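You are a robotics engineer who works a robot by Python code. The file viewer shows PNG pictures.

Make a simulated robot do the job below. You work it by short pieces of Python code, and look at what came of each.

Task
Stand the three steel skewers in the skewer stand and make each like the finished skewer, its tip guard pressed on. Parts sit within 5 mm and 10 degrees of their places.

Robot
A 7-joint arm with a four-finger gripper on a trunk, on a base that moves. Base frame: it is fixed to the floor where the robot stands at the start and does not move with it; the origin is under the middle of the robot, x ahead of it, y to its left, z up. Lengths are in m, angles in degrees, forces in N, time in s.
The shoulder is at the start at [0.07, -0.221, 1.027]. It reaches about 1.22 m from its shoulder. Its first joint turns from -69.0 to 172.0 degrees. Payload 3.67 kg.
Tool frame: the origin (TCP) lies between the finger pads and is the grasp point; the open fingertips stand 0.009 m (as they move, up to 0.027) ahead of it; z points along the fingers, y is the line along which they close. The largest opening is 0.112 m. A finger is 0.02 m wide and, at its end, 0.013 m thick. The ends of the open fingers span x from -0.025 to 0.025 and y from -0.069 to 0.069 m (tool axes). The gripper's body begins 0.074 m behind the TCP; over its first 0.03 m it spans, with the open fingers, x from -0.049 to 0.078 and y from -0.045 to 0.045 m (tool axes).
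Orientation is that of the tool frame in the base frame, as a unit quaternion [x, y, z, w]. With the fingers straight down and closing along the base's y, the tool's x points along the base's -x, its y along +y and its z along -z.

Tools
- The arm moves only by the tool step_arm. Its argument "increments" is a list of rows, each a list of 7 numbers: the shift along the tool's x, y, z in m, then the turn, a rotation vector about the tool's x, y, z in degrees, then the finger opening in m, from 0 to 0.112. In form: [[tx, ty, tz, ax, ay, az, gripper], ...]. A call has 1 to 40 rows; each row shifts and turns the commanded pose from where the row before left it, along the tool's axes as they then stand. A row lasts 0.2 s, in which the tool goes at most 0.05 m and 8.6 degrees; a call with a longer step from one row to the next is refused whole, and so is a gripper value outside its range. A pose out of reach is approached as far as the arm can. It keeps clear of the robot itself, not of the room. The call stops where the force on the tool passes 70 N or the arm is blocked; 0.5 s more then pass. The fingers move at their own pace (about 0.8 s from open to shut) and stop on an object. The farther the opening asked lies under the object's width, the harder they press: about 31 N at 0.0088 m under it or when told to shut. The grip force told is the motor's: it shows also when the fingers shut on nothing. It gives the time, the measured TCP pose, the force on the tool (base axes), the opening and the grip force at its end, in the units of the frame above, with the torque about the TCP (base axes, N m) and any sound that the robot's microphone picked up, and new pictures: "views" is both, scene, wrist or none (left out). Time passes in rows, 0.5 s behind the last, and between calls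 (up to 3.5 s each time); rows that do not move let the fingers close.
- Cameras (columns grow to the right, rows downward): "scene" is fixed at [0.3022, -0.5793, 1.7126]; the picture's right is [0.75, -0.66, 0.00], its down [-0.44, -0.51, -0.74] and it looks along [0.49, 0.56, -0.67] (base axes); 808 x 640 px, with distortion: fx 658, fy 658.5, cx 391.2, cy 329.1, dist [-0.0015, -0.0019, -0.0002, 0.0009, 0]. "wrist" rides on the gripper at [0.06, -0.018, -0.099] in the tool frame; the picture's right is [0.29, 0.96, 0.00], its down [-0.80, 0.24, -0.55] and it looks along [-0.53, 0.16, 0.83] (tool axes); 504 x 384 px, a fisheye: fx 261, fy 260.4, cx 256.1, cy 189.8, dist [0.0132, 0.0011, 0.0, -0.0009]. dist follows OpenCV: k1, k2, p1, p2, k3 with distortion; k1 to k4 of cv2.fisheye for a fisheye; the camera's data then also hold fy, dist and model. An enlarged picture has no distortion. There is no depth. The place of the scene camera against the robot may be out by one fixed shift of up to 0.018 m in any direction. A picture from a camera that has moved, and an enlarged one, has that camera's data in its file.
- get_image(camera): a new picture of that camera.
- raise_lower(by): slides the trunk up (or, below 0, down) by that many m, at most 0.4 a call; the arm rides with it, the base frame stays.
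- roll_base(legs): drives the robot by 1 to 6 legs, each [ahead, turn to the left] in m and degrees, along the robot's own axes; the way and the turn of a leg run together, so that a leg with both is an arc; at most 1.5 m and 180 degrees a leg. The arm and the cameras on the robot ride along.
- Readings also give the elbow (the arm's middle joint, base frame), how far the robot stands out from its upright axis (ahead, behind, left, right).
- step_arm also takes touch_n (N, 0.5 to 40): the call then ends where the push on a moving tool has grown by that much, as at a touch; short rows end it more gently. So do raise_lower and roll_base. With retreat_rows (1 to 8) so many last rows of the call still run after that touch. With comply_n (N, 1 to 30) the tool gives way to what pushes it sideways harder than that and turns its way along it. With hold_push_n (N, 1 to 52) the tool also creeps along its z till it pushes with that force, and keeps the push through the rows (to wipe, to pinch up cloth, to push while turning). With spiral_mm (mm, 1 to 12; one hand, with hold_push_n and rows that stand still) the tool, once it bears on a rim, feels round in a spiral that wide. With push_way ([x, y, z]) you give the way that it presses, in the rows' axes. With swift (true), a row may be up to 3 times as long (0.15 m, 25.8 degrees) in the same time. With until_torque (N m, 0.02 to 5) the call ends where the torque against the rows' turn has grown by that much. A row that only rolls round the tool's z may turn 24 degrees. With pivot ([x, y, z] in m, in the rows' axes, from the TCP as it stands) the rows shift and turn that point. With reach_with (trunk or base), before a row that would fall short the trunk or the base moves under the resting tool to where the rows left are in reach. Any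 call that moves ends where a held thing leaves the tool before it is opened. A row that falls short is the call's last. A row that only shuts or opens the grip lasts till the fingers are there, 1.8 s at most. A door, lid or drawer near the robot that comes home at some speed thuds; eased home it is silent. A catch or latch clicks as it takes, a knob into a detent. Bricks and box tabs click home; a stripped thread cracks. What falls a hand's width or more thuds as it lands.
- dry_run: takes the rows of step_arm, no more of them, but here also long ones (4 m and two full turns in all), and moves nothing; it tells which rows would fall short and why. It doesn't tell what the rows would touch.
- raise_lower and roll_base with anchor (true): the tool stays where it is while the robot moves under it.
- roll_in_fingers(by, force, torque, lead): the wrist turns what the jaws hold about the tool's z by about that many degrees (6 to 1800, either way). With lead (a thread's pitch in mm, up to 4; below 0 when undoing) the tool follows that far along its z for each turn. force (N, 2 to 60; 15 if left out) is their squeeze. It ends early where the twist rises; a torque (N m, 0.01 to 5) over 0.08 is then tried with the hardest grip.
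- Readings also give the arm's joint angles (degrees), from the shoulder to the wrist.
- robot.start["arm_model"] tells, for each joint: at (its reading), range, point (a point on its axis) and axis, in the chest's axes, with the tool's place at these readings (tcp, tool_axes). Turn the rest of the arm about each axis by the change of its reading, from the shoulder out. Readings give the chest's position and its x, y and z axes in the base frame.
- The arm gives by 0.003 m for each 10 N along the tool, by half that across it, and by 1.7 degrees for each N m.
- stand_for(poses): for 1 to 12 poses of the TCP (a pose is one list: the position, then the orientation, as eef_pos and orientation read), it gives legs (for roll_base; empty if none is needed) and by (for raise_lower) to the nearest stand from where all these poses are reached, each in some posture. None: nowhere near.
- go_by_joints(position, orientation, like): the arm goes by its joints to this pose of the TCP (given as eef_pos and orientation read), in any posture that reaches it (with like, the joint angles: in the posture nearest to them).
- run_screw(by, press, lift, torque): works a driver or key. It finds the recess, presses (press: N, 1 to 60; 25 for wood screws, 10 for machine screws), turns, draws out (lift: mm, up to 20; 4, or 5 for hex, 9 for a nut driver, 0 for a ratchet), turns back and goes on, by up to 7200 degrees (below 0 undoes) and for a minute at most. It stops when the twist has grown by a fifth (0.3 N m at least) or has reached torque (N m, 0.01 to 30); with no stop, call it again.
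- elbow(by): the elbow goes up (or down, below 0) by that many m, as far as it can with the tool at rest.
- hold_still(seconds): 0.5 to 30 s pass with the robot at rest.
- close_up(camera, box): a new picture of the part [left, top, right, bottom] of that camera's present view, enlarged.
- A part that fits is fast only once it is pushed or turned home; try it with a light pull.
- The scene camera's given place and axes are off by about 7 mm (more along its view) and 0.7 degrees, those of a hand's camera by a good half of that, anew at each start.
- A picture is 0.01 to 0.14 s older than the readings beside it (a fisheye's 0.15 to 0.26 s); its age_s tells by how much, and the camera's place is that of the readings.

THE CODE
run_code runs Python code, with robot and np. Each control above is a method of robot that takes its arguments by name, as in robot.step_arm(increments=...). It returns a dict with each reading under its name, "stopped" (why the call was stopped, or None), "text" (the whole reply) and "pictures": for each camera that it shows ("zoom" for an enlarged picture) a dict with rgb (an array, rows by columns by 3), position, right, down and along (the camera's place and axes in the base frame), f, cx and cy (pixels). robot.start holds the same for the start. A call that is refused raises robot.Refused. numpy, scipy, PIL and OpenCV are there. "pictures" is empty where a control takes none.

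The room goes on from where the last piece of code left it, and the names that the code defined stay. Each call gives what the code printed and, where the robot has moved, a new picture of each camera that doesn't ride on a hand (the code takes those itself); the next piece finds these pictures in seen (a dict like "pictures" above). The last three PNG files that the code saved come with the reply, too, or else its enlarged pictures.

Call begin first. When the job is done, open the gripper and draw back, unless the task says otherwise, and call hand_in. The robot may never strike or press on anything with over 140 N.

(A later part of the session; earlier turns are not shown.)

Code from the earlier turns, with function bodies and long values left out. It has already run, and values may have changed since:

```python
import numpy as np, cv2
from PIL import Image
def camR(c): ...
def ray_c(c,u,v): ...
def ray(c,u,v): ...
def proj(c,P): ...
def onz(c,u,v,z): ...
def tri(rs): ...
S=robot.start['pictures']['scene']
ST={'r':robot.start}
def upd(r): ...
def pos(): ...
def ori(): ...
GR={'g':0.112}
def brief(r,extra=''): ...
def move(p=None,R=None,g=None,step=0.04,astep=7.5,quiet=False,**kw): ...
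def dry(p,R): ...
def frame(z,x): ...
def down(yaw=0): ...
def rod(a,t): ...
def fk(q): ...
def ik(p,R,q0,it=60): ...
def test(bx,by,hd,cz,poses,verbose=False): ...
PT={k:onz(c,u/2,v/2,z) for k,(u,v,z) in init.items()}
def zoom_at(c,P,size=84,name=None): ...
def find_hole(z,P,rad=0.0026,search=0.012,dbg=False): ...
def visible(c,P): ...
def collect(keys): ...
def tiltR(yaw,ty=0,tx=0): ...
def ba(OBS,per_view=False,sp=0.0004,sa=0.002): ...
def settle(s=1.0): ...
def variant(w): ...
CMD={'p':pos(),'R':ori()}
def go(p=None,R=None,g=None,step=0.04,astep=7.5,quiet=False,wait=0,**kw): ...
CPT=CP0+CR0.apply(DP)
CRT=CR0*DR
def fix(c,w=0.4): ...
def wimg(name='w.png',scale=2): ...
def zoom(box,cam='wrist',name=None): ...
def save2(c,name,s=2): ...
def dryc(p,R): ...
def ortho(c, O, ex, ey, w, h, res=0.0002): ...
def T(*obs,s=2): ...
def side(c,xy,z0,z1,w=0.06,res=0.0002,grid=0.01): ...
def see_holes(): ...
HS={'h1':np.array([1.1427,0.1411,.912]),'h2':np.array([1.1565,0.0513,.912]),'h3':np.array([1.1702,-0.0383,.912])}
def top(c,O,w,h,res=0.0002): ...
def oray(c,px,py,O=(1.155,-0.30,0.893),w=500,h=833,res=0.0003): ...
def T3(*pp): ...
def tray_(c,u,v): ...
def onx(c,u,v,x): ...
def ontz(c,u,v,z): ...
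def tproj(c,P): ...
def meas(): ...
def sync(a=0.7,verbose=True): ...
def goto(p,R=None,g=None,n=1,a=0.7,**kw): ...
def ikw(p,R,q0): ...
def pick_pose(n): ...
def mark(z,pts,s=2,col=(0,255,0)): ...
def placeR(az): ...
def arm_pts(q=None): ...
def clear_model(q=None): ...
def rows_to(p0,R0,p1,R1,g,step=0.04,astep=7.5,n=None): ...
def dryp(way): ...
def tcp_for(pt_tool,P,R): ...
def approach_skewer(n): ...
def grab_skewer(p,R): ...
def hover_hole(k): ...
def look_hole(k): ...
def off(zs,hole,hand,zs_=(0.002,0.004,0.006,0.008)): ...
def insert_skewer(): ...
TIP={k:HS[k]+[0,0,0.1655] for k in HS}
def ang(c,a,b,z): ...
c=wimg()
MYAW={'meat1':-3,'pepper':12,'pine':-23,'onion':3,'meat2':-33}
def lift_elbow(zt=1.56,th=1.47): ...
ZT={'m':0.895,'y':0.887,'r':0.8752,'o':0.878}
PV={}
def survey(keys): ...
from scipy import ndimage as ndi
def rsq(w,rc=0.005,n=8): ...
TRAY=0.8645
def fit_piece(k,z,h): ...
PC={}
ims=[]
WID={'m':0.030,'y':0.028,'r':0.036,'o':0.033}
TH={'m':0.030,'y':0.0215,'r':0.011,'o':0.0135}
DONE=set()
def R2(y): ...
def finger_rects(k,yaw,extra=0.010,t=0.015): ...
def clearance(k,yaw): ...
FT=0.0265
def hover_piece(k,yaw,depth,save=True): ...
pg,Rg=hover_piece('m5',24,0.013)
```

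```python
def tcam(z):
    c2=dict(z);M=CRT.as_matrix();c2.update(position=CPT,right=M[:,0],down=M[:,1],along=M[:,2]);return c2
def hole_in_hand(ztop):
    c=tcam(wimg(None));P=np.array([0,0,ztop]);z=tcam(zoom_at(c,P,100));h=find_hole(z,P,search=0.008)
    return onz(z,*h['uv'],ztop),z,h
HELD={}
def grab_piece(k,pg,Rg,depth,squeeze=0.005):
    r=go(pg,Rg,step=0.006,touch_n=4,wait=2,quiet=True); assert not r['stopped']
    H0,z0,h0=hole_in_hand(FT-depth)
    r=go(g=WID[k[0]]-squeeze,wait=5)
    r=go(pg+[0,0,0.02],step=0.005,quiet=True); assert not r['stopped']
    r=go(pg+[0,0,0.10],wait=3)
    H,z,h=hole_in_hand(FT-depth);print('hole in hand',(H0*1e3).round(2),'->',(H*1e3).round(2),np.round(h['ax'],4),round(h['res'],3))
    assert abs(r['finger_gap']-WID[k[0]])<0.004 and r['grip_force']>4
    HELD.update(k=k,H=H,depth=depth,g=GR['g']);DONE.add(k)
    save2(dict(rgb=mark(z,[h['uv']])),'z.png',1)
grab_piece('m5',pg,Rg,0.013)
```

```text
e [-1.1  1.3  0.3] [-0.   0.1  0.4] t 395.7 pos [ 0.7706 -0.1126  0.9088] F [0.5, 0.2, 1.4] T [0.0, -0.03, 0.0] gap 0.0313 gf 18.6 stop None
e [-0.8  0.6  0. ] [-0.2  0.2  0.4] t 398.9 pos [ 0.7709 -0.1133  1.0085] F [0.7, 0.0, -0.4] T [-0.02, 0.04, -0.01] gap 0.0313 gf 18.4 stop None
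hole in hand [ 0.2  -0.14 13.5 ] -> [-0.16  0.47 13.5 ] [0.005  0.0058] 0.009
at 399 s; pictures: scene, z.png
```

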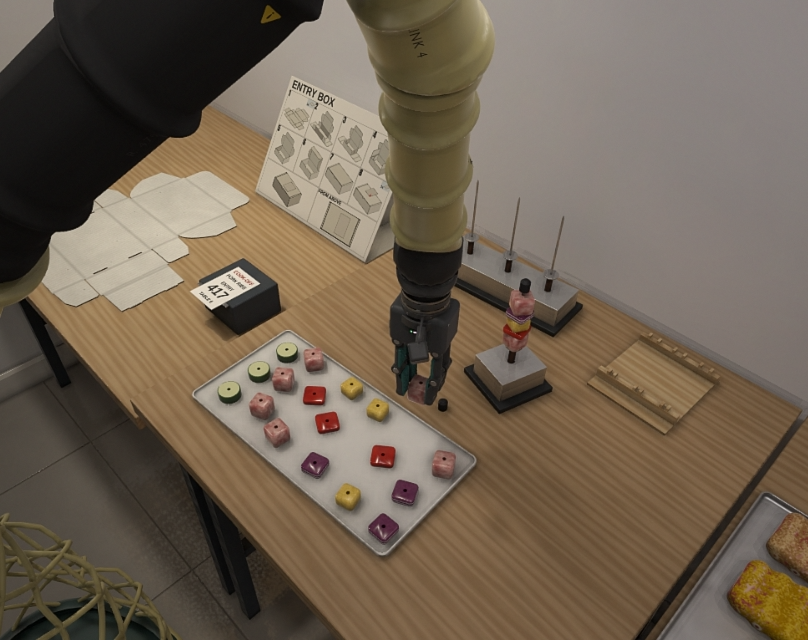

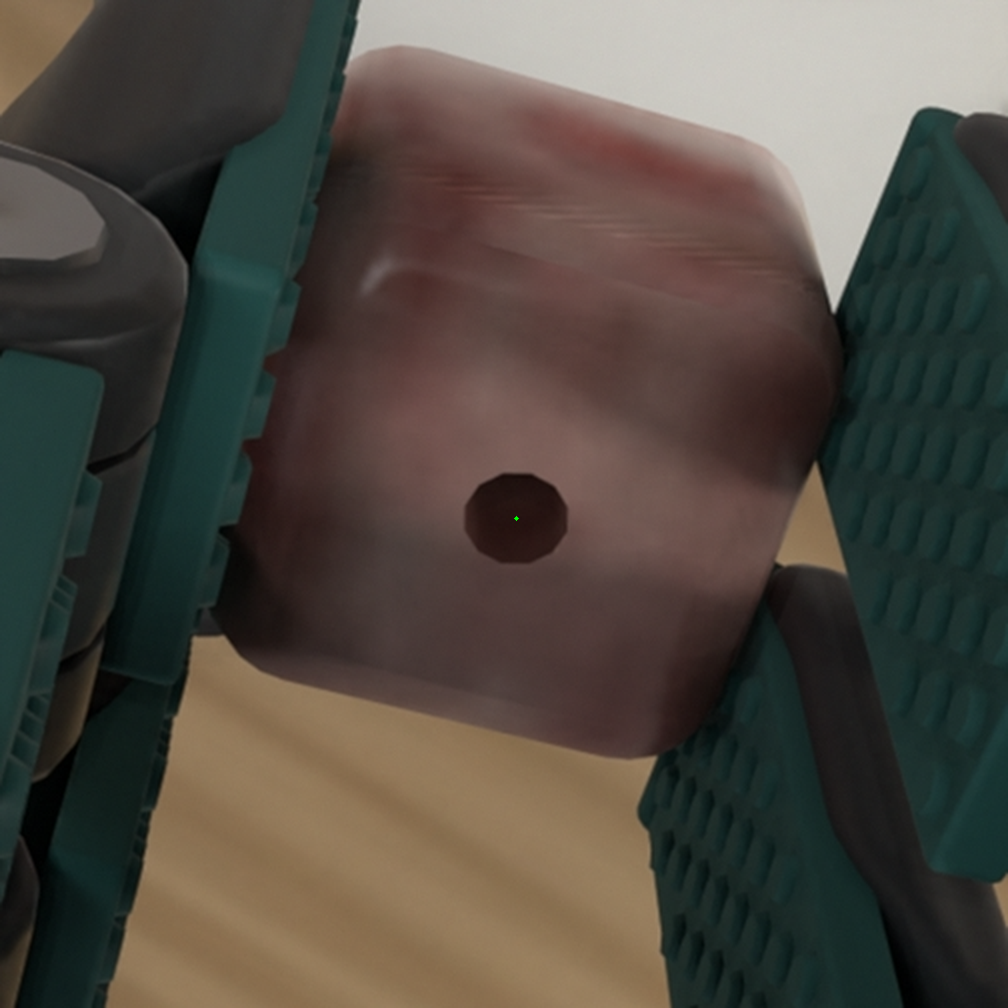

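```python
def to_tip(hk,yaw,off=0.035,gap=0.008):
    k=HELD['k'];zb=HELD['H'][2]+(TH[k[0]] if k[0] in TH else 0.020);R=down(yaw);T_=TIP[hk]
    p=T_-R.apply([off,0,zb+gap])
    if CMD['p'][0]<1.05:
        go([CMD['p'][0],CMD['p'][1],1.12],quiet=True)
        go([0.87,0.5*(CMD['p'][1]+p[1]),1.17],R,quiet=True)
        go([p[0],p[1],1.17],R,quiet=True)
    r=go(p,R,step=0.02,wait=5,quiet=True);assert not r['stopped']
    sync(0.7);r=go(p,R,wait=4,quiet=True);print(r['joint angles'],r['elbow'])
    return see_tip(hk)
def see_tip(hk):
    c=wimg(None);z=zoom_at(c,TIP[hk],40)
    M=(CMD['R']*CRT).as_matrix();z.update(position=CMD['p']+CMD['R'].apply(CPT),right=M[:,0],down=M[:,1],along=M[:,2])
    save2(dict(rgb=mark(z,proj(z,TIP[hk]),1)),'tip.png',1);print('expected px',proj(z,TIP[hk]))
    return z
zt=to_tip('h3',MYAW['meat1']);c=wimg()
```

```text
sync [-0.6  1.4  1.1] [-0.05 -0.09  0.04]
[117.6, 33.4, -5.9, 45.5, -10.3, -67.8, 4.0] [0.7458, -0.0385, 1.4967]
expected px [[250.7833 264.7577]]
at 409 s; pictures: scene, tip.png, w.png
```

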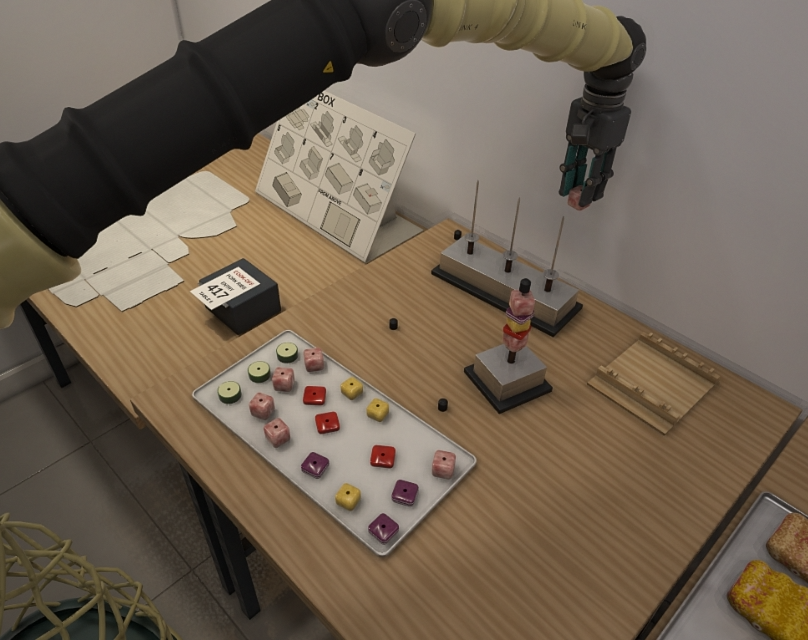

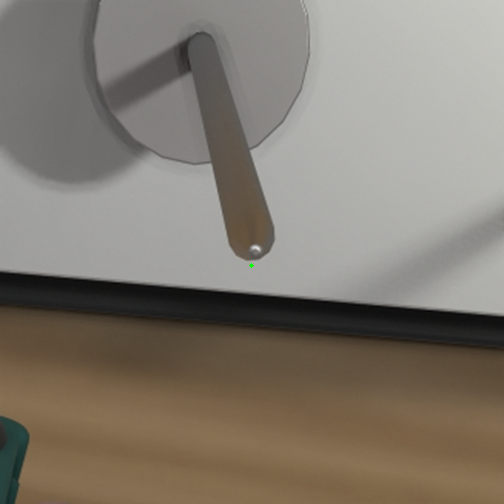

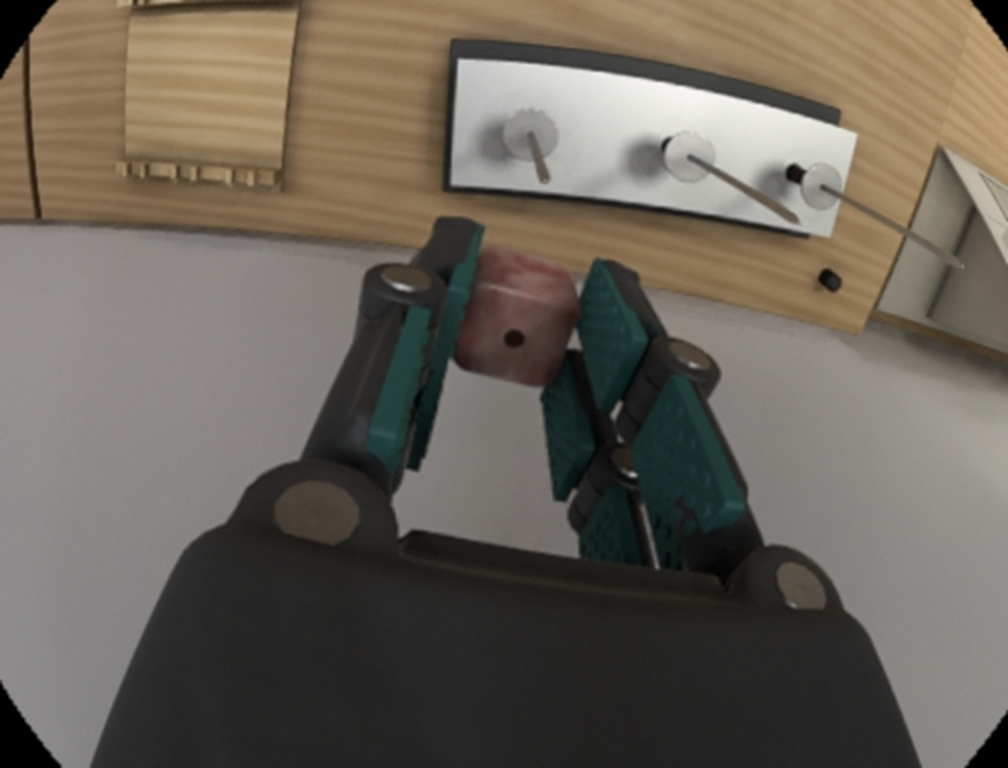

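```python
print('wall foot',onz(c,200,120,0.86),onz(c,400,160,0.86),onz(c,50,110,0.86))
def find_tip(z,hk,search=0.006):
    u,v=proj(z,TIP[hk])[0];s=z['f']/((TIP[hk]-z['position'])@z['along'])
    g=z['rgb'].astype(np.float32).min(2);r=0.0005*s
    dog=cv2.GaussianBlur(g,(0,0),r*0.6)-cv2.GaussianBlur(g,(0,0),r*1.6)
    ring=cv2.GaussianBlur(g,(0,0),r*2)
    yy,xx=np.mgrid[:504,:504];dog[(xx-u)**2+(yy-v)**2>(search*s)**2]=-99
    y,x=np.unravel_index(dog.argmax(),dog.shape);return (x,y),dog.max()
print(find_tip(zt,'h3'))
def align(z,hk,uv,gap=0.003):
    k=HELD['k'];zb=HELD['H'][2]+(TH[k[0]] if k[0] in TH else 0.020)
    Q=onz(z,*uv,TIP[hk][2]);print('tip',Q,'vs hole',((Q-HS[hk])[:2]*1e3).round(1))
    p=Q-CMD['R'].apply([HELD['H'][0],HELD['H'][1],zb])
    go(p+[0,0,0.008],step=0.015,wait=2,quiet=True);r=go(p+[0,0,gap],step=0.003,wait=2,quiet=True)
    return p,Q
p0,Q=align(zt,'h3',(255,250))
zs=zoom([535,185,595,233],'scene','z.png')
for d in (0.003,0.008,0.016,0.028,0.04):
    r=go(p0-[0,0,d],step=0.0015,touch_n=3,wait=3)
    if r['stopped']:break
zw=zoom([200,100,310,210]);save2(zw,'zw.png')
```

```text
wall foot [ 1.2781 -0.1095  0.86  ] [1.2593 0.2386 0.86  ] [ 1.3018 -0.3975  0.86  ]
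((np.int64(240), np.int64(286)), np.float32(30.24907))
tip [ 1.169  -0.0383  1.0775] vs hole [-1.2  0. ]
e [-0.5  2.6 -1. ] [-0.1 -0.1  0. ] t 413.2 pos [ 1.1683 -0.0361  1.117 ] F [0.0, 0.0, -0.2] T [-0.02, 0.0, 0.03] gap 0.0313 gf 18.6 stop None
e [-0.1  1.4 -0.5] [-0.1 -0.1  0. ] t 414.8 pos [ 1.1687 -0.0373  1.1125] F [-0.1, 0.5, -0.5] T [0.0, -0.01, -0.02] gap 0.0313 gf 18.7 stop None
e [ 0.9  1.2 -0.9] [-0.1 -0.1  0. ] t 416.8 pos [ 1.1697 -0.0375  1.1041] F [0.6, 0.3, -0.3] T [-0.02, 0.01, -0.01] gap 0.0313 gf 18.5 stop None
e [ 0.7 -0.1 -0.8] [-0.1  0.   0. ] t 419.4 pos [ 1.1695 -0.0388  1.0922] F [0.7, -0.8, -0.8] T [-0.03, -0.02, 0.0] gap 0.0313 gf 18.1 stop None
e [-0.3  1.6  1.2] [-0.1 -0.1  0. ] t 422.0 pos [ 1.1685 -0.0371  1.0822] F [-0.1, 0.6, -0.4] T [-0.02, 0.01, 0.02] gap 0.0313 gf 18.1 stop None
at 422 s; pictures: scene, z.png, zw.png
```

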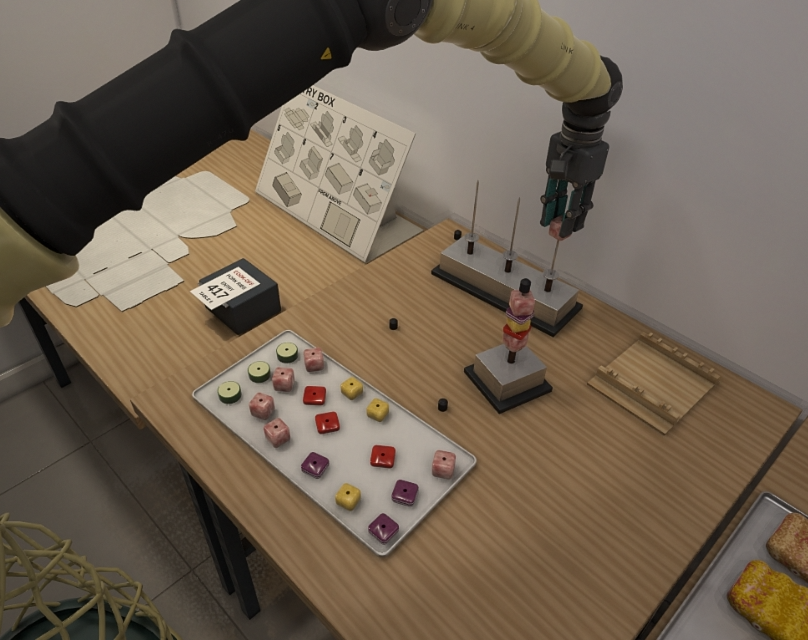

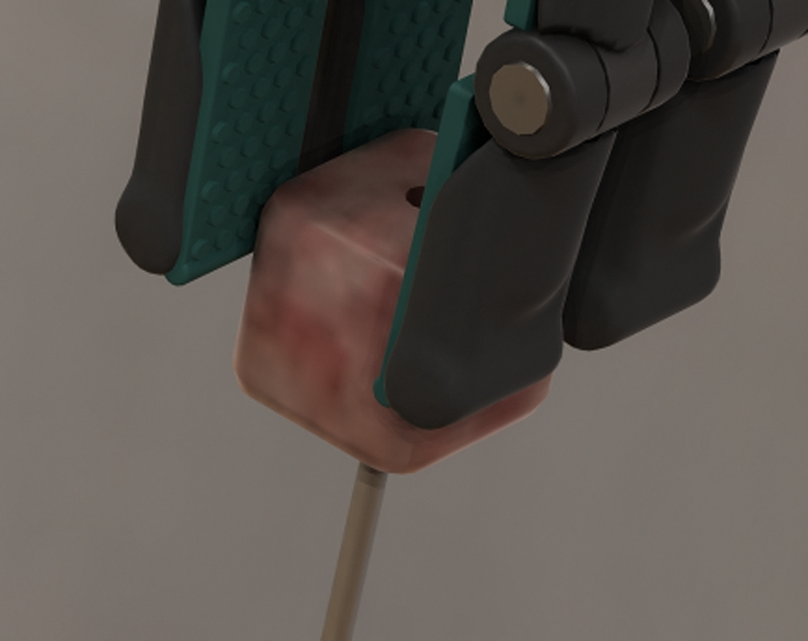

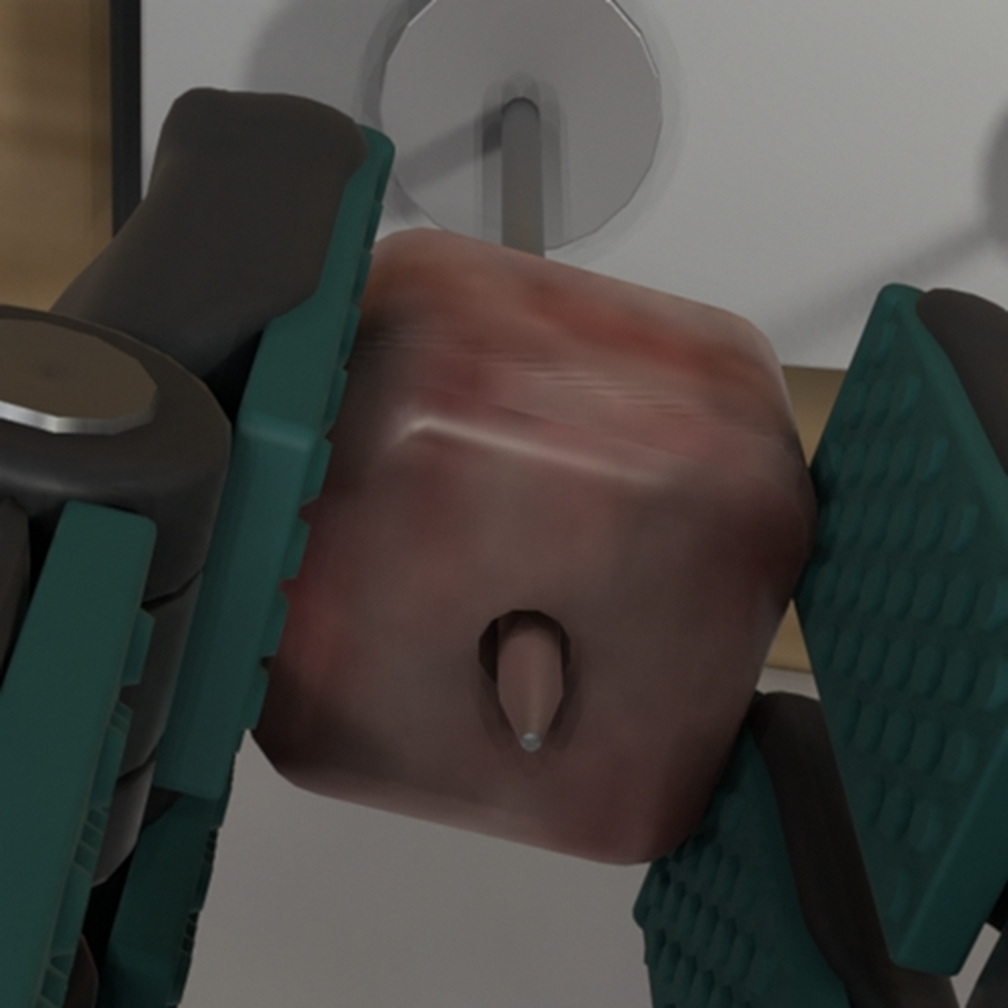

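```python
SEAT={k:0.950 for k in HS}
def lower_release(hk,p0,Q):
    k=HELD['k'];zb=HELD['H'][2]+TH[k[0]]
    zend=max(1.0775-0.074+0.004,SEAT[hk]+zb+0.001)
    pe=np.array([*(p0[:2]+(HS[hk][:2]-Q[:2])*0.5),zend])
    r=go(pe,step=0.005,touch_n=3,wait=2)
    print('bottom above seat mm',round((pos()[2]-zb-SEAT[hk])*1e3,1))
    return r
def release_up(hk):
    k=HELD['k']
    go(g=WID[k[0]]+0.012,wait=4,quiet=True);SEAT[hk]+=TH[k[0]]
    r=go(CMD['p']+[0,0,0.05],step=0.012,quiet=True)
    zw=zoom([190,70,320,200]);save2(zw,'zw.png')
    r=go([CMD['p'][0],CMD['p'][1],1.15],quiet=True)
r=lower_release('h3',p0,Q)
zs=zoom([510,200,610,280],'scene','z.png')
if not r['stopped']: release_up('h3')
zs=zoom([490,190,610,300],'scene','z2.png')
```

```text
e [-0.1  1.3 -0.2] [-0.1 -0.1  0. ] t 425.6 pos [ 1.1693 -0.0374  1.0073] F [0.1, 0.3, 0.6] T [-0.02, -0.01, -0.01] gap 0.0313 gf 18.3 stop None
bottom above seat mm 13.8
at 430 s; pictures: scene, z.png, zw.png, z2.png
```

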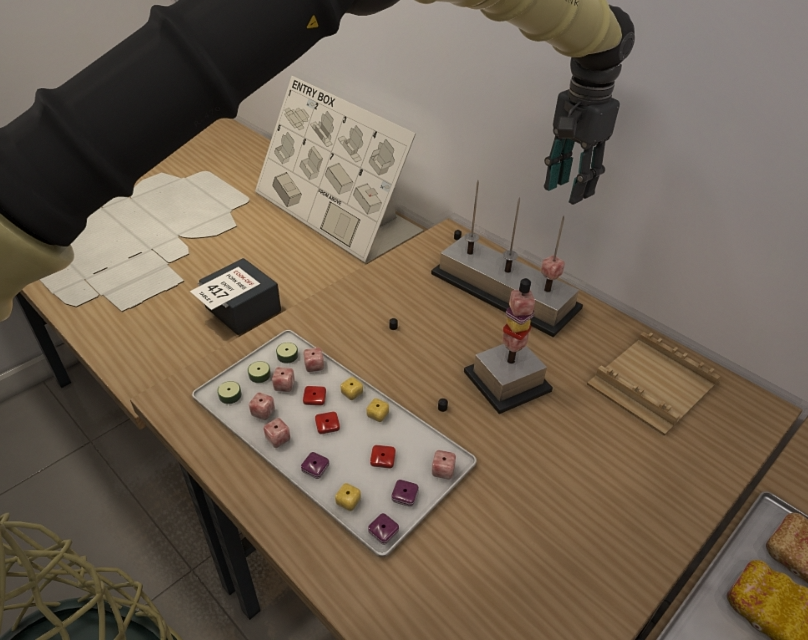

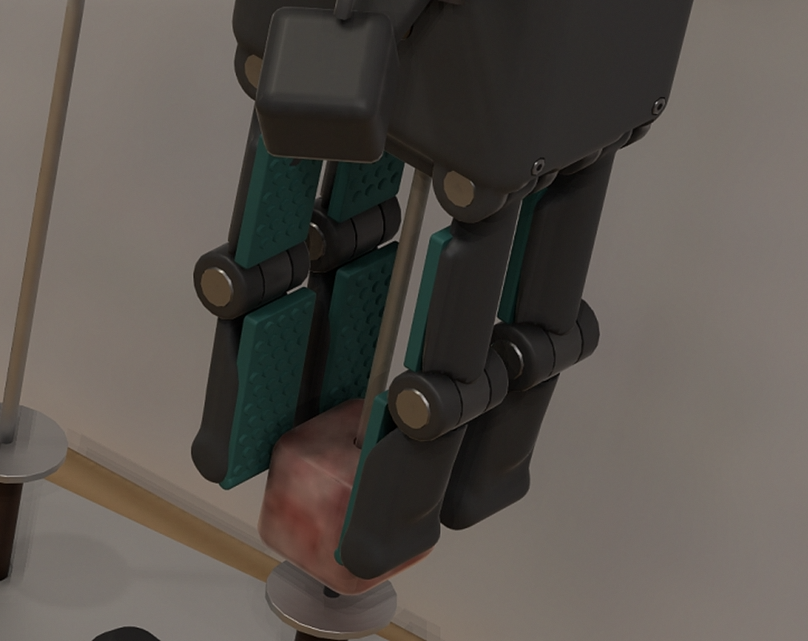

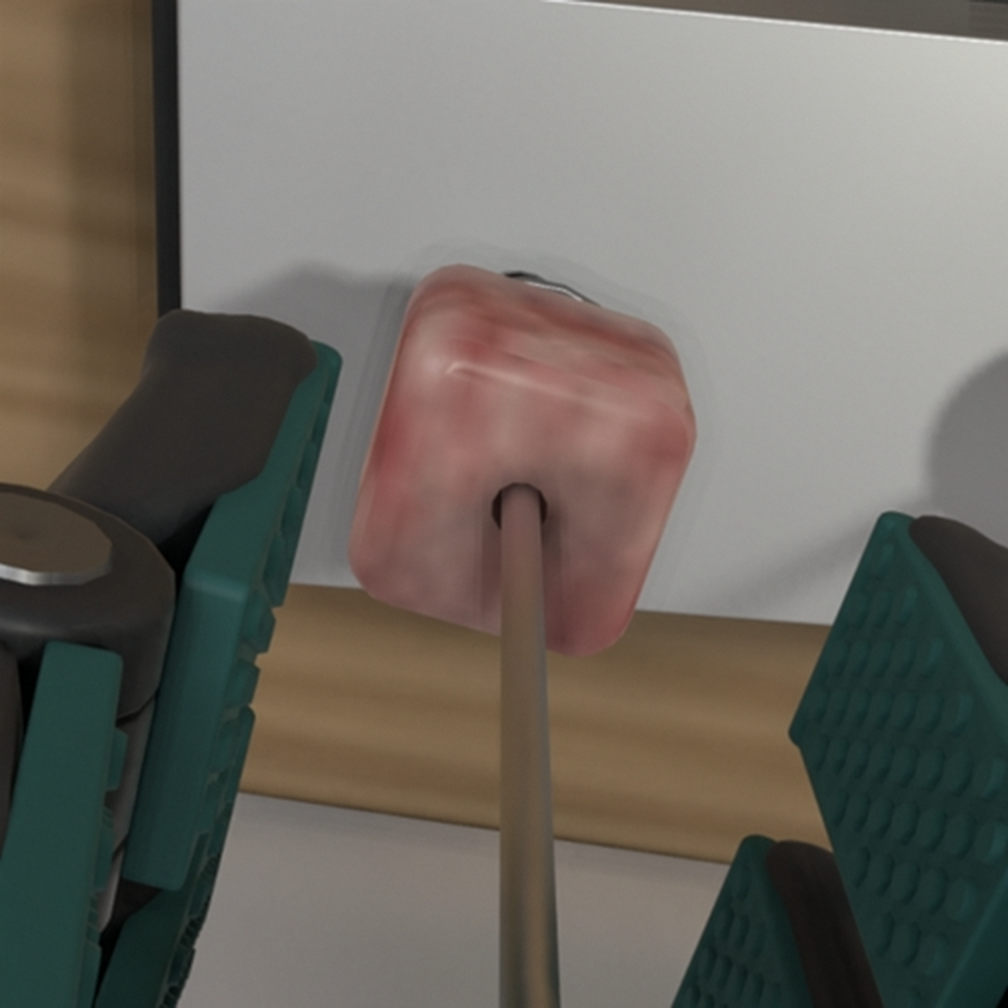

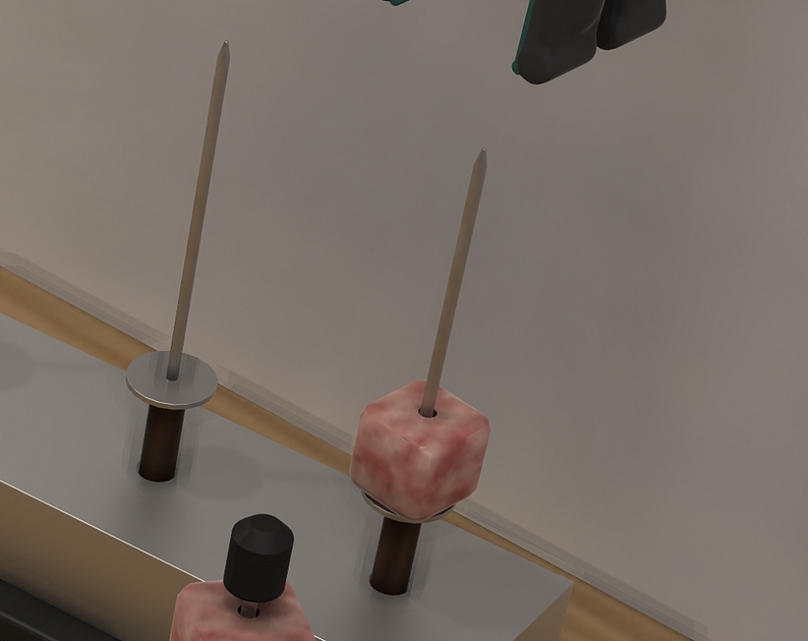

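```python
def find_tip(z,hk,search=0.005):
    u,v=proj(z,TIP[hk])[0];s=z['f']/((TIP[hk]-z['position'])@z['along'])
    g=z['rgb'].astype(np.float32).min(2);sg=0.0003*s
    xx_=ndi.gaussian_filter(g,sg,order=(0,2));yy_=ndi.gaussian_filter(g,sg,order=(2,0));xy_=ndi.gaussian_filter(g,sg,order=(1,1))
    l=-((xx_+yy_)/2+np.sqrt(((xx_-yy_)/2)**2+xy_**2))*sg**2
    yy,xx=np.mgrid[:504,:504];l[(xx-u)**2+(yy-v)**2>(search*s)**2]=-99
    y,x=np.unravel_index(l.argmax(),l.shape);return (int(x),int(y)),float(l.max())
print(find_tip(zt,'h3'))
def fetch(k,yaw,depth,hk,tyaw):
    P=PC[k]['P']
    if CMD['p'][0]>1.0:
        go([CMD['p'][0],CMD['p'][1],1.16],quiet=True)
        go([0.87,0.5*(CMD['p'][1]+P[1]),1.16],down(0.5*yaw),quiet=True);lift_elbow(th=1.5,zt=1.6)
    pg,Rg=hover_piece(k,yaw,depth,save=False)
    grab_piece(k,pg,Rg,depth)
    z=to_tip(hk,tyaw,off=0.028)
    uv,sc=find_tip(z,hk);print('tip found',uv,round(sc,1))
    im=z['rgb'].copy();cv2.circle(im,uv,14,(0,255,0),1);Image.fromarray(im).save('tip.png')
    return z,uv
def thread(z,hk,uv):
    p0,Q=align(z,hk,uv)
    r=go(p0-[0,0,0.012],step=0.0015,touch_n=3,wait=2)
    if r['stopped']: print('STOPPED at entry',(p0-pos())*1e3);zoom([200,100,310,210],name='zw.png');return False
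    r=lower_release(hk,p0,Q)
    zb=HELD['H'][2]+TH[HELD['k'][0]]
    if r['stopped'] and pos()[2]-zb-SEAT[hk]>0.004: zoom([200,100,310,210],name='zw.png');return False
    release_up(hk);return True
zt,uv=fetch('m4',37.5,0.013,'h2',MYAW['meat1'])
```

```text
((256, 247), 25.689938977328268)
sync [ 1.  -0.8  1.6] [-0.19 -0.15  0.04]
m4 seen [ 0.7597 -0.1835  0.895 ] vs survey [-0.3  0.   0. ] res 0.011 [149.2, 43.0, -37.0, 120.0, -45.6, -13.0, -16.7] [0.6251, -0.1992, 1.6267]
e [-2.   0.4 -1.5] [0.1 0.1 0.1] t 441.7 pos [ 0.7577 -0.1831  0.907 ] F [0.2, -1.0, 0.4] T [-0.01, 0.01, -0.02] gap 0.0312 gf 18.1 stop None
e [-1.6  1.4 -0.8] [0.1 0.1 0.1] t 444.7 pos [ 0.7581 -0.1821  1.0077] F [-0.9, 0.1, -1.1] T [-0.05, 0.02, 0.0] gap 0.0312 gf 18.4 stop None
hole in hand [-1.73 -0.45 13.5 ] -> [-1.3  0.8 13.5] [0.0051 0.0058] 0.009
sync [-1.1  1.8 -0.9] [ 0.08 -0.08  0.13]
[118.4, 21.3, -19.7, 52.9, 8.7, -63.8, 1.2] [0.7388, 0.0548, 1.5295]
expected px [[241.2124 240.8923]]
tip found (242, 245) 27.2
at 455 s; pictures: scene, z.png, tip.png
```

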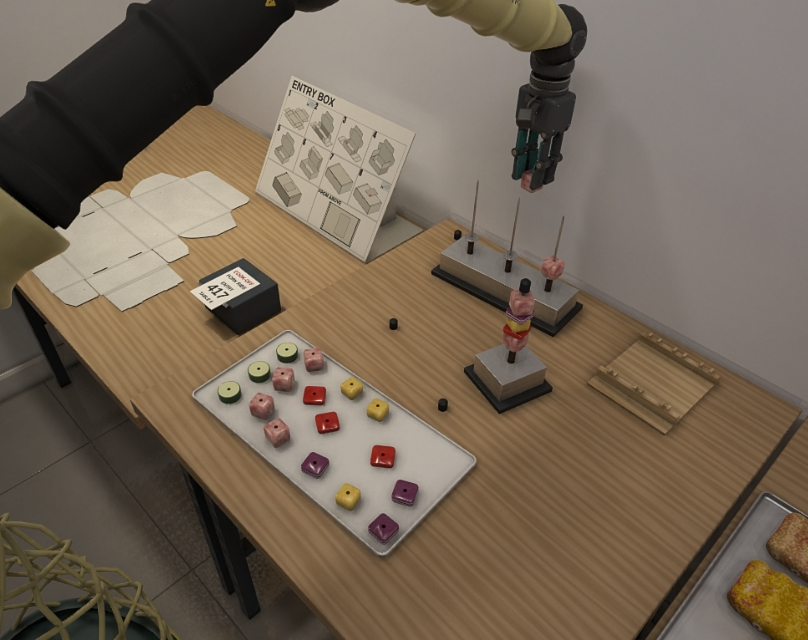

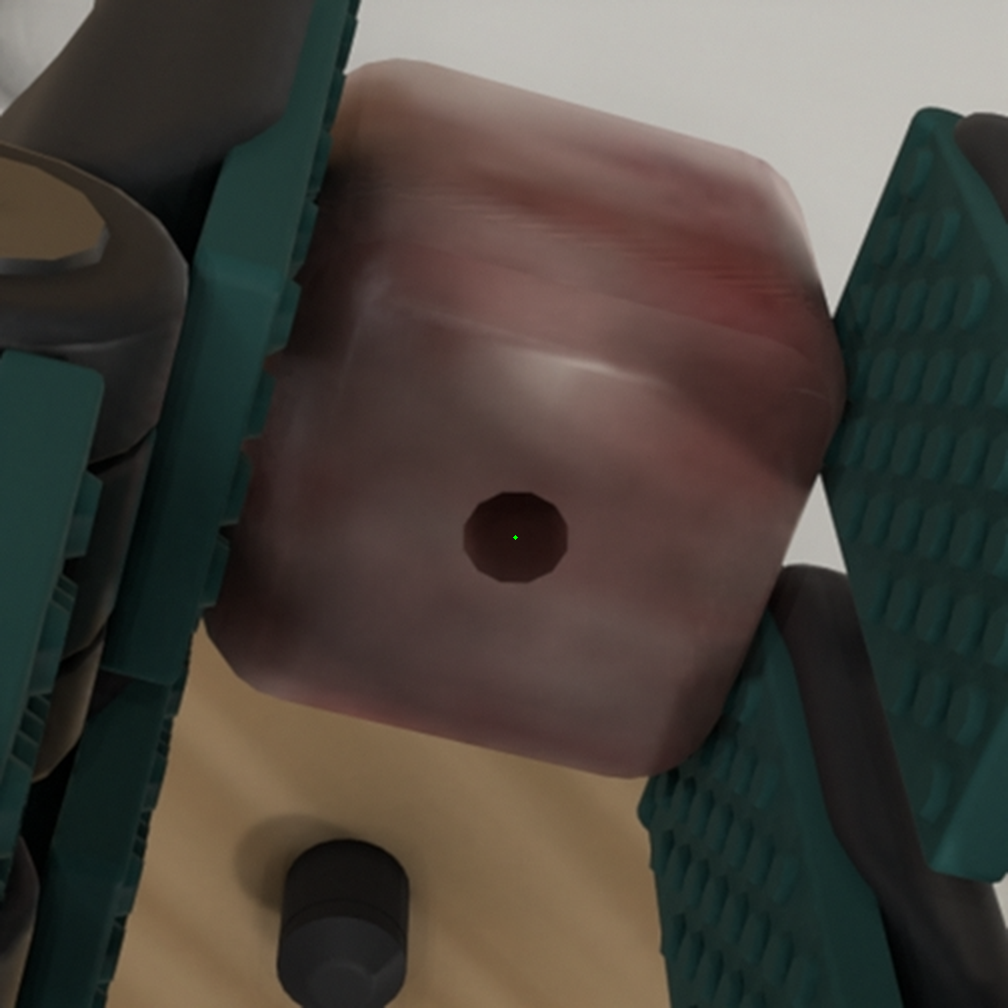

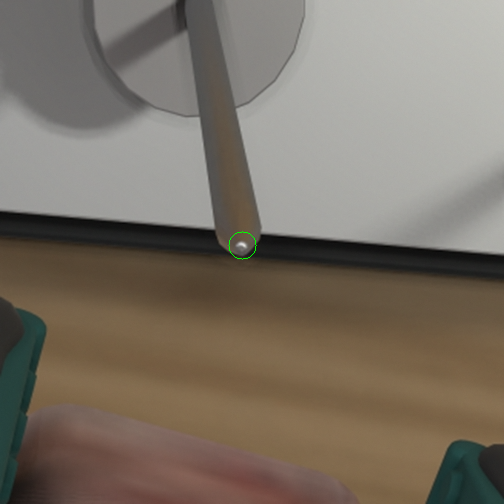

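```python
def refine(H,w=0.7,yref=0.0004):
    d=(H-CPT)/(H-CPT)[1];dy=np.clip((yref-H[1])*w,-0.0004,0.0004);return H+d*dy
_grab=grab_piece
def grab_piece(*a,**k):
    _grab(*a,**k);HELD['H']=refine(HELD['H']);print('refined',(HELD['H']*1e3).round(2))
HELD['H']=refine(HELD['H']);print(HELD['H'])
if thread(zt,'h2',uv):
    zt,uv=fetch('m6',0.5,0.013,'h1',MYAW['meat1'])
```

```text
[-0.0004  0.0005  0.0118]
tip [1.1568 0.0515 1.0775] vs hole [0.3 0.2]
e [ 0.   0.6 -0.2] [-0.3  0.2  0. ] t 460.1 pos [1.1564 0.0516 1.1071] F [-0.4, -0.7, -0.2] T [-0.04, -0.02, 0.0] gap 0.0312 gf 18.0 stop None
e [-1.6 -1.  -0.7] [-0.2  0.2  0. ] t 464.9 pos [1.1546 0.0499 1.0068] F [-0.5, 0.1, -0.1] T [0.02, 0.0, -0.01] gap 0.0312 gf 17.8 stop None
bottom above seat mm 15.0
sync [23.4  1.3 14.7] [-0.09  0.02  0.11]
m6 seen [0.594  0.0281 0.895 ] vs survey [-8.  -0.1  0. ] res 0.009 [136.8, 20.1, -19.1, 141.6, 5.7, 8.3, -3.8] [0.6595, 0.0233, 1.6611]
e [6.7 1.1 3.6] [-0.   0.1  0.1] t 482.2 pos [0.6007 0.0292 0.9121] F [-0.4, 0.5, -0.9] T [0.01, -0.02, 0.04] gap 0.0315 gf 18.7 stop None
e [  8.3   0.4 -55.4] [-0.   0.1  0.1] t 484.4 pos [0.6023 0.0285 0.9531] F [-0.4, 0.1, 0.4] T [-0.01, 0.0, 0.01] gap 0.0315 gf 19.2 stop None
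hole in hand [-8.82 10.   13.5 ] -> [-8.38  8.21 13.5 ] [0.0065 0.0145] 0.224
refined [-7.34  7.81 11.75]
e [  16.5    1.5 -124.9] [ 0.6 -0.5  0. ] t 492.8 pos [1.1872 0.1411 1.0023] F [-2.8, 1.3, 8.7] T [0.11, -0.04, 0.02] gap 0.0314 gf 19.6 stop stopped in row 7: the force on the tool passed its limit at 71 N (the readings are from after the stop); the commanded pose is now the measured one
Traceback (most recent call last):
  File "code59", line 9, in <module>
    zt,uv=fetch('m6',0.5,0.013,'h1',MYAW['meat1'])
          ~~~~~^^^^^^^^^^^^^^^^^^^^^^^^^^^^^^^^^^^
  File "code58", line 17, in fetch
    z=to_tip(hk,tyaw,off=0.028)
  File "code55", line 9, in to_tip
    r=go(p,R,step=0.02,wait=5,quiet=True);assert not r['stopped']
                                                 ^^^^^^^^^^^^^^^^
AssertionError
at 493 s; hardest force stop 71 N; pictures: scene, zw.png, z.png
```

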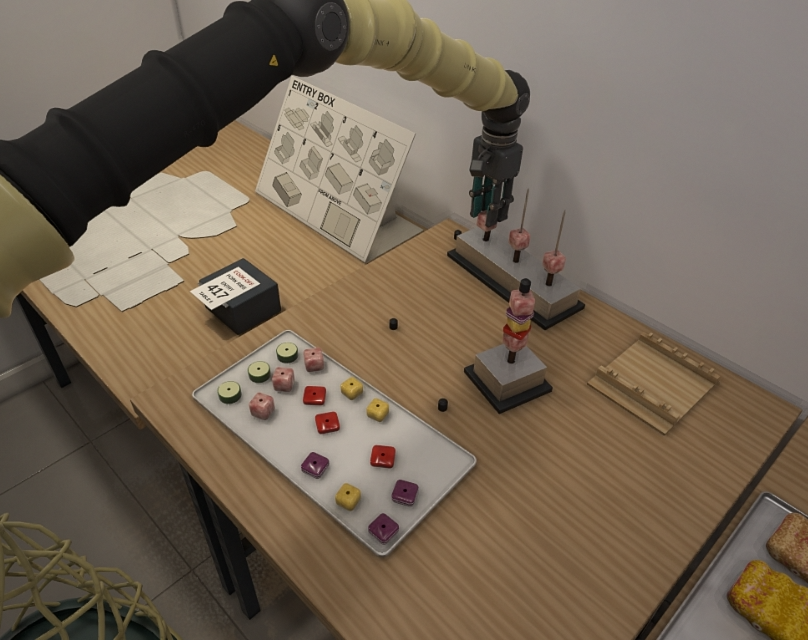

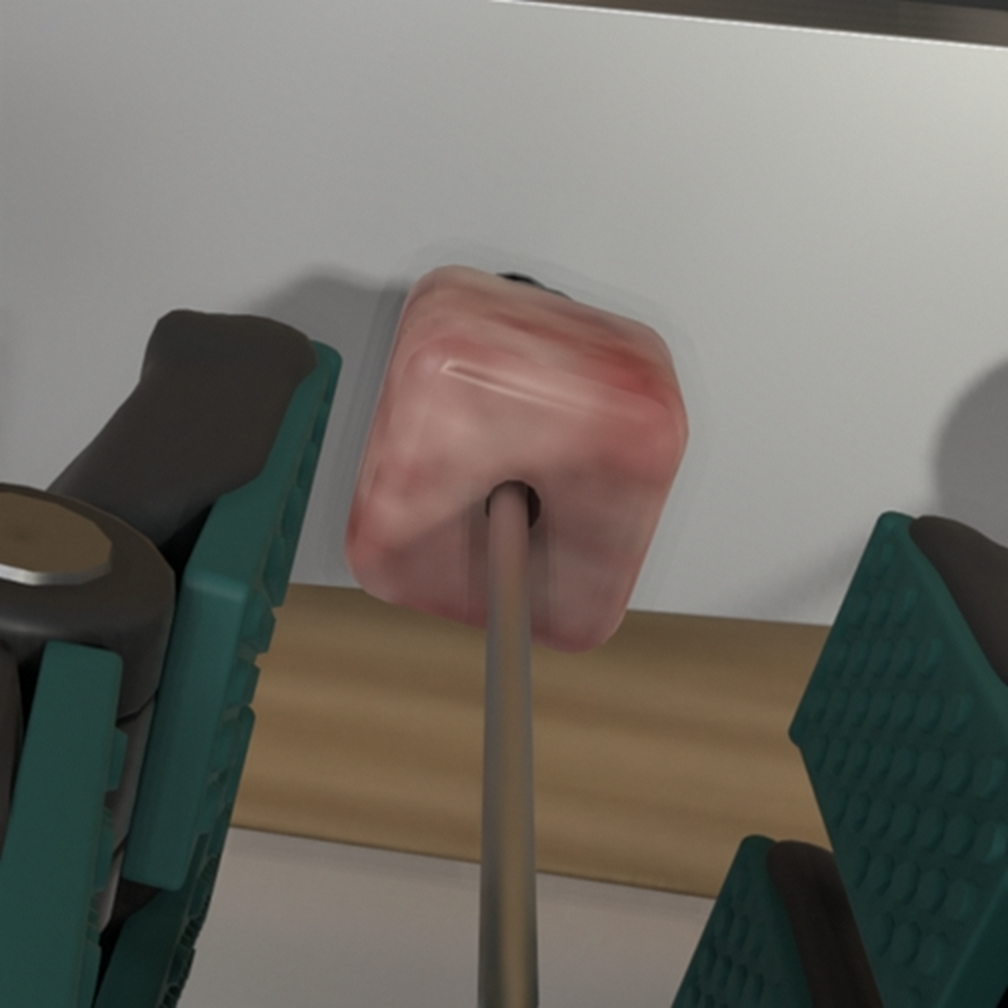

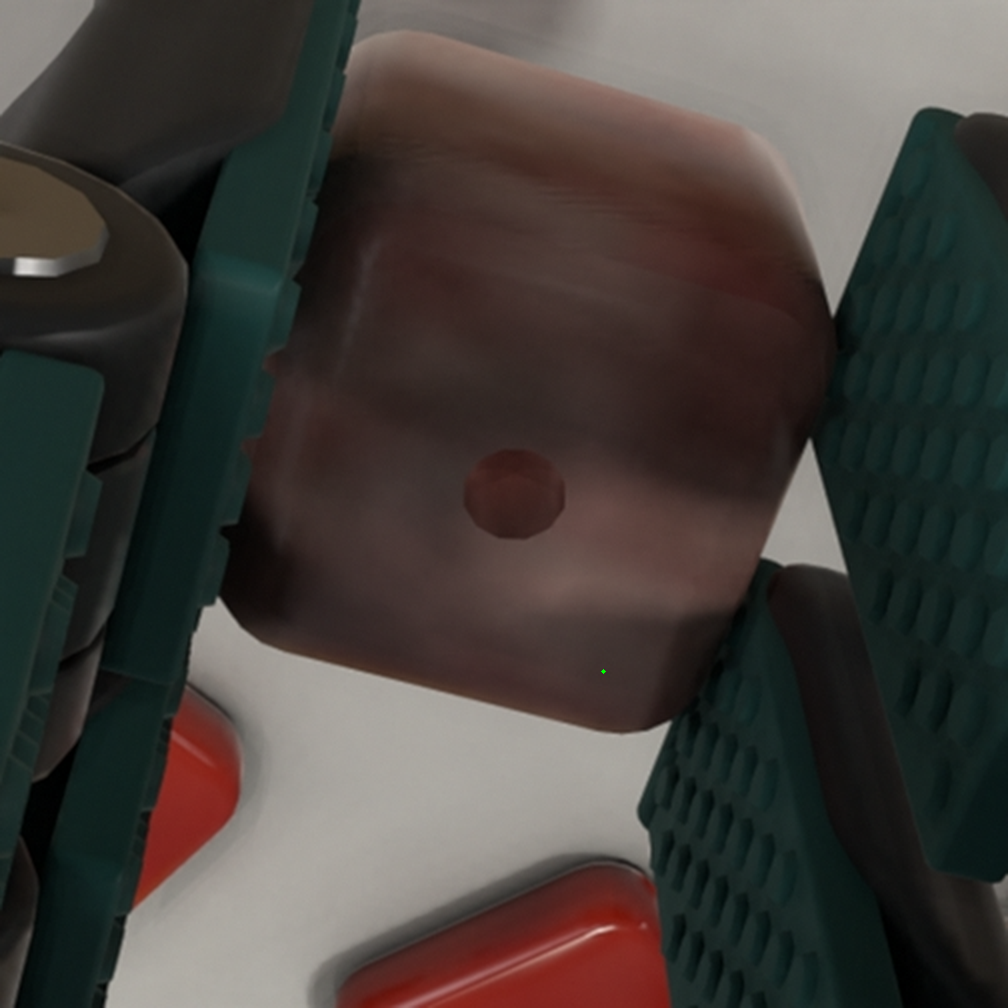

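```python
print(ST['r']['text'])
zs=zoom([430,130,590,258],'scene','z.png')
zs2=zoom([430,185,600,340],'scene','z2.png')
c=wimg()
```

```text
time_s: 492.8
eef_pos: [1.1872, 0.1411, 1.0023]
orientation: [0.026, 1.0, 0.005, 0.004]
wrist_force: [-2.8, 1.3, 8.7]
ft_torque: [0.11, -0.04, 0.02]
finger_gap: 0.0314
grip_force: 19.6
joint angles: [106.9, 17.9, -14.4, 47.5, 10.9, -58.6, 6.1]
elbow: [0.7562, 0.1072, 1.4399]
joints allow a turn about the tool's z of: [180.0, -200.0]
trunk travel left (down, up): [-0.779, 0.061]
robot x, y, heading: [0.0845, 0.1684, 29.8]
stands out: [1.004, 0.28, 0.3, 0.638]
chest position: [0.0835, 0.1678, 1.3311]
chest axes: [[0.8671, 0.4982, 0.0006], [-0.4982, 0.8671, -0.0002], [-0.0006, -0.0002, 1.0]]
stops so far: 1, the hardest at 71 N
stopped in row 7: the force on the tool passed its limit at 71 N (the readings are from after the stop); the commanded pose is now the measured one
at 493 s; pictures: z.png, z2.png, w.png
```

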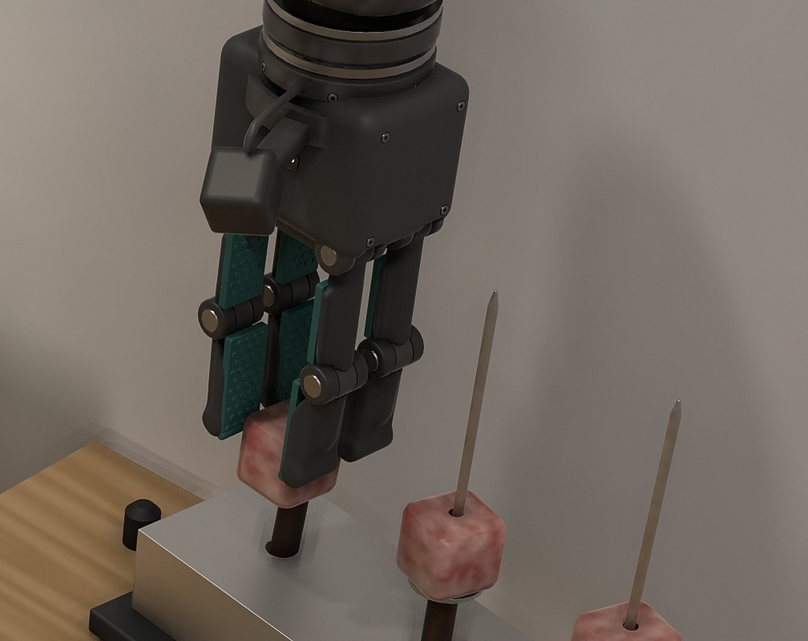

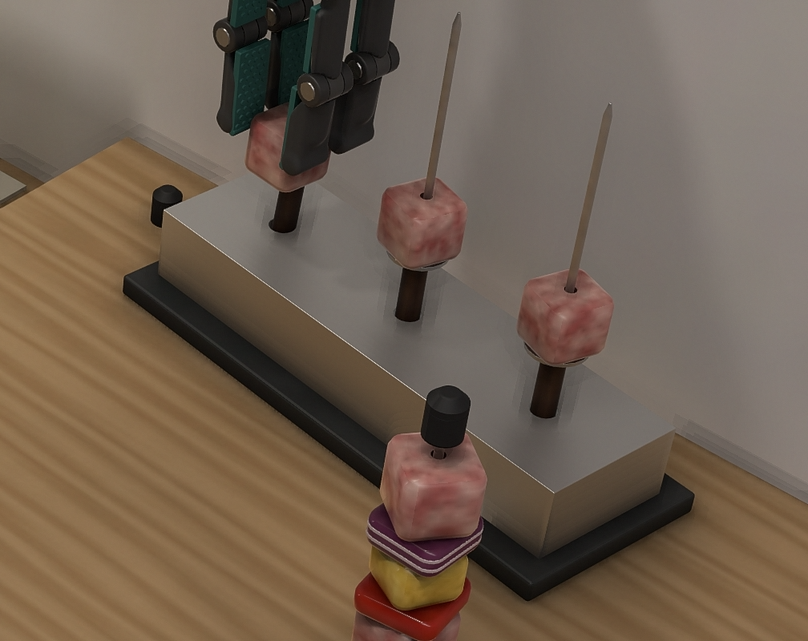

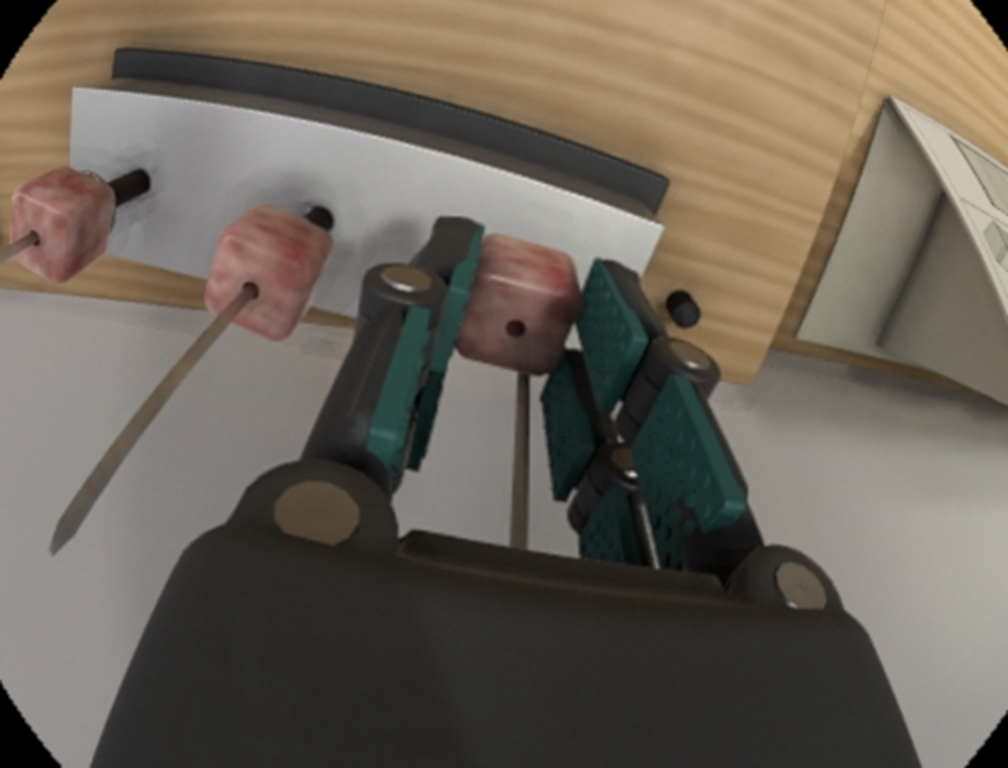

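```python
CMD['p']=pos();CMD['R']=ori()
r=go(pos()+[-0.001,0,0.008],step=0.002,wait=2)
r=go(CMD['p']+[-0.012,0,0.010],step=0.003,wait=2)
c=wimg()
zs=zoom([430,130,590,258],'scene','z.png')
```

```text
e [-0.1 -1.8 -3.7] [-0.1  0.2 -0.1] t 494.5 pos [1.1861 0.1393 1.0066] F [0.2, -0.1, 0.3] T [0.02, 0.0, -0.02] gap 0.0314 gf 18.9 stop None
e [-1.7 -1.  -4.5] [-0.1  0.2 -0.1] t 496.9 pos [1.1725 0.1401 1.0158] F [0.0, 0.3, -0.6] T [0.02, -0.01, 0.0] gap 0.0314 gf 19.1 stop None
at 497 s; pictures: scene, w.png, z.png
```

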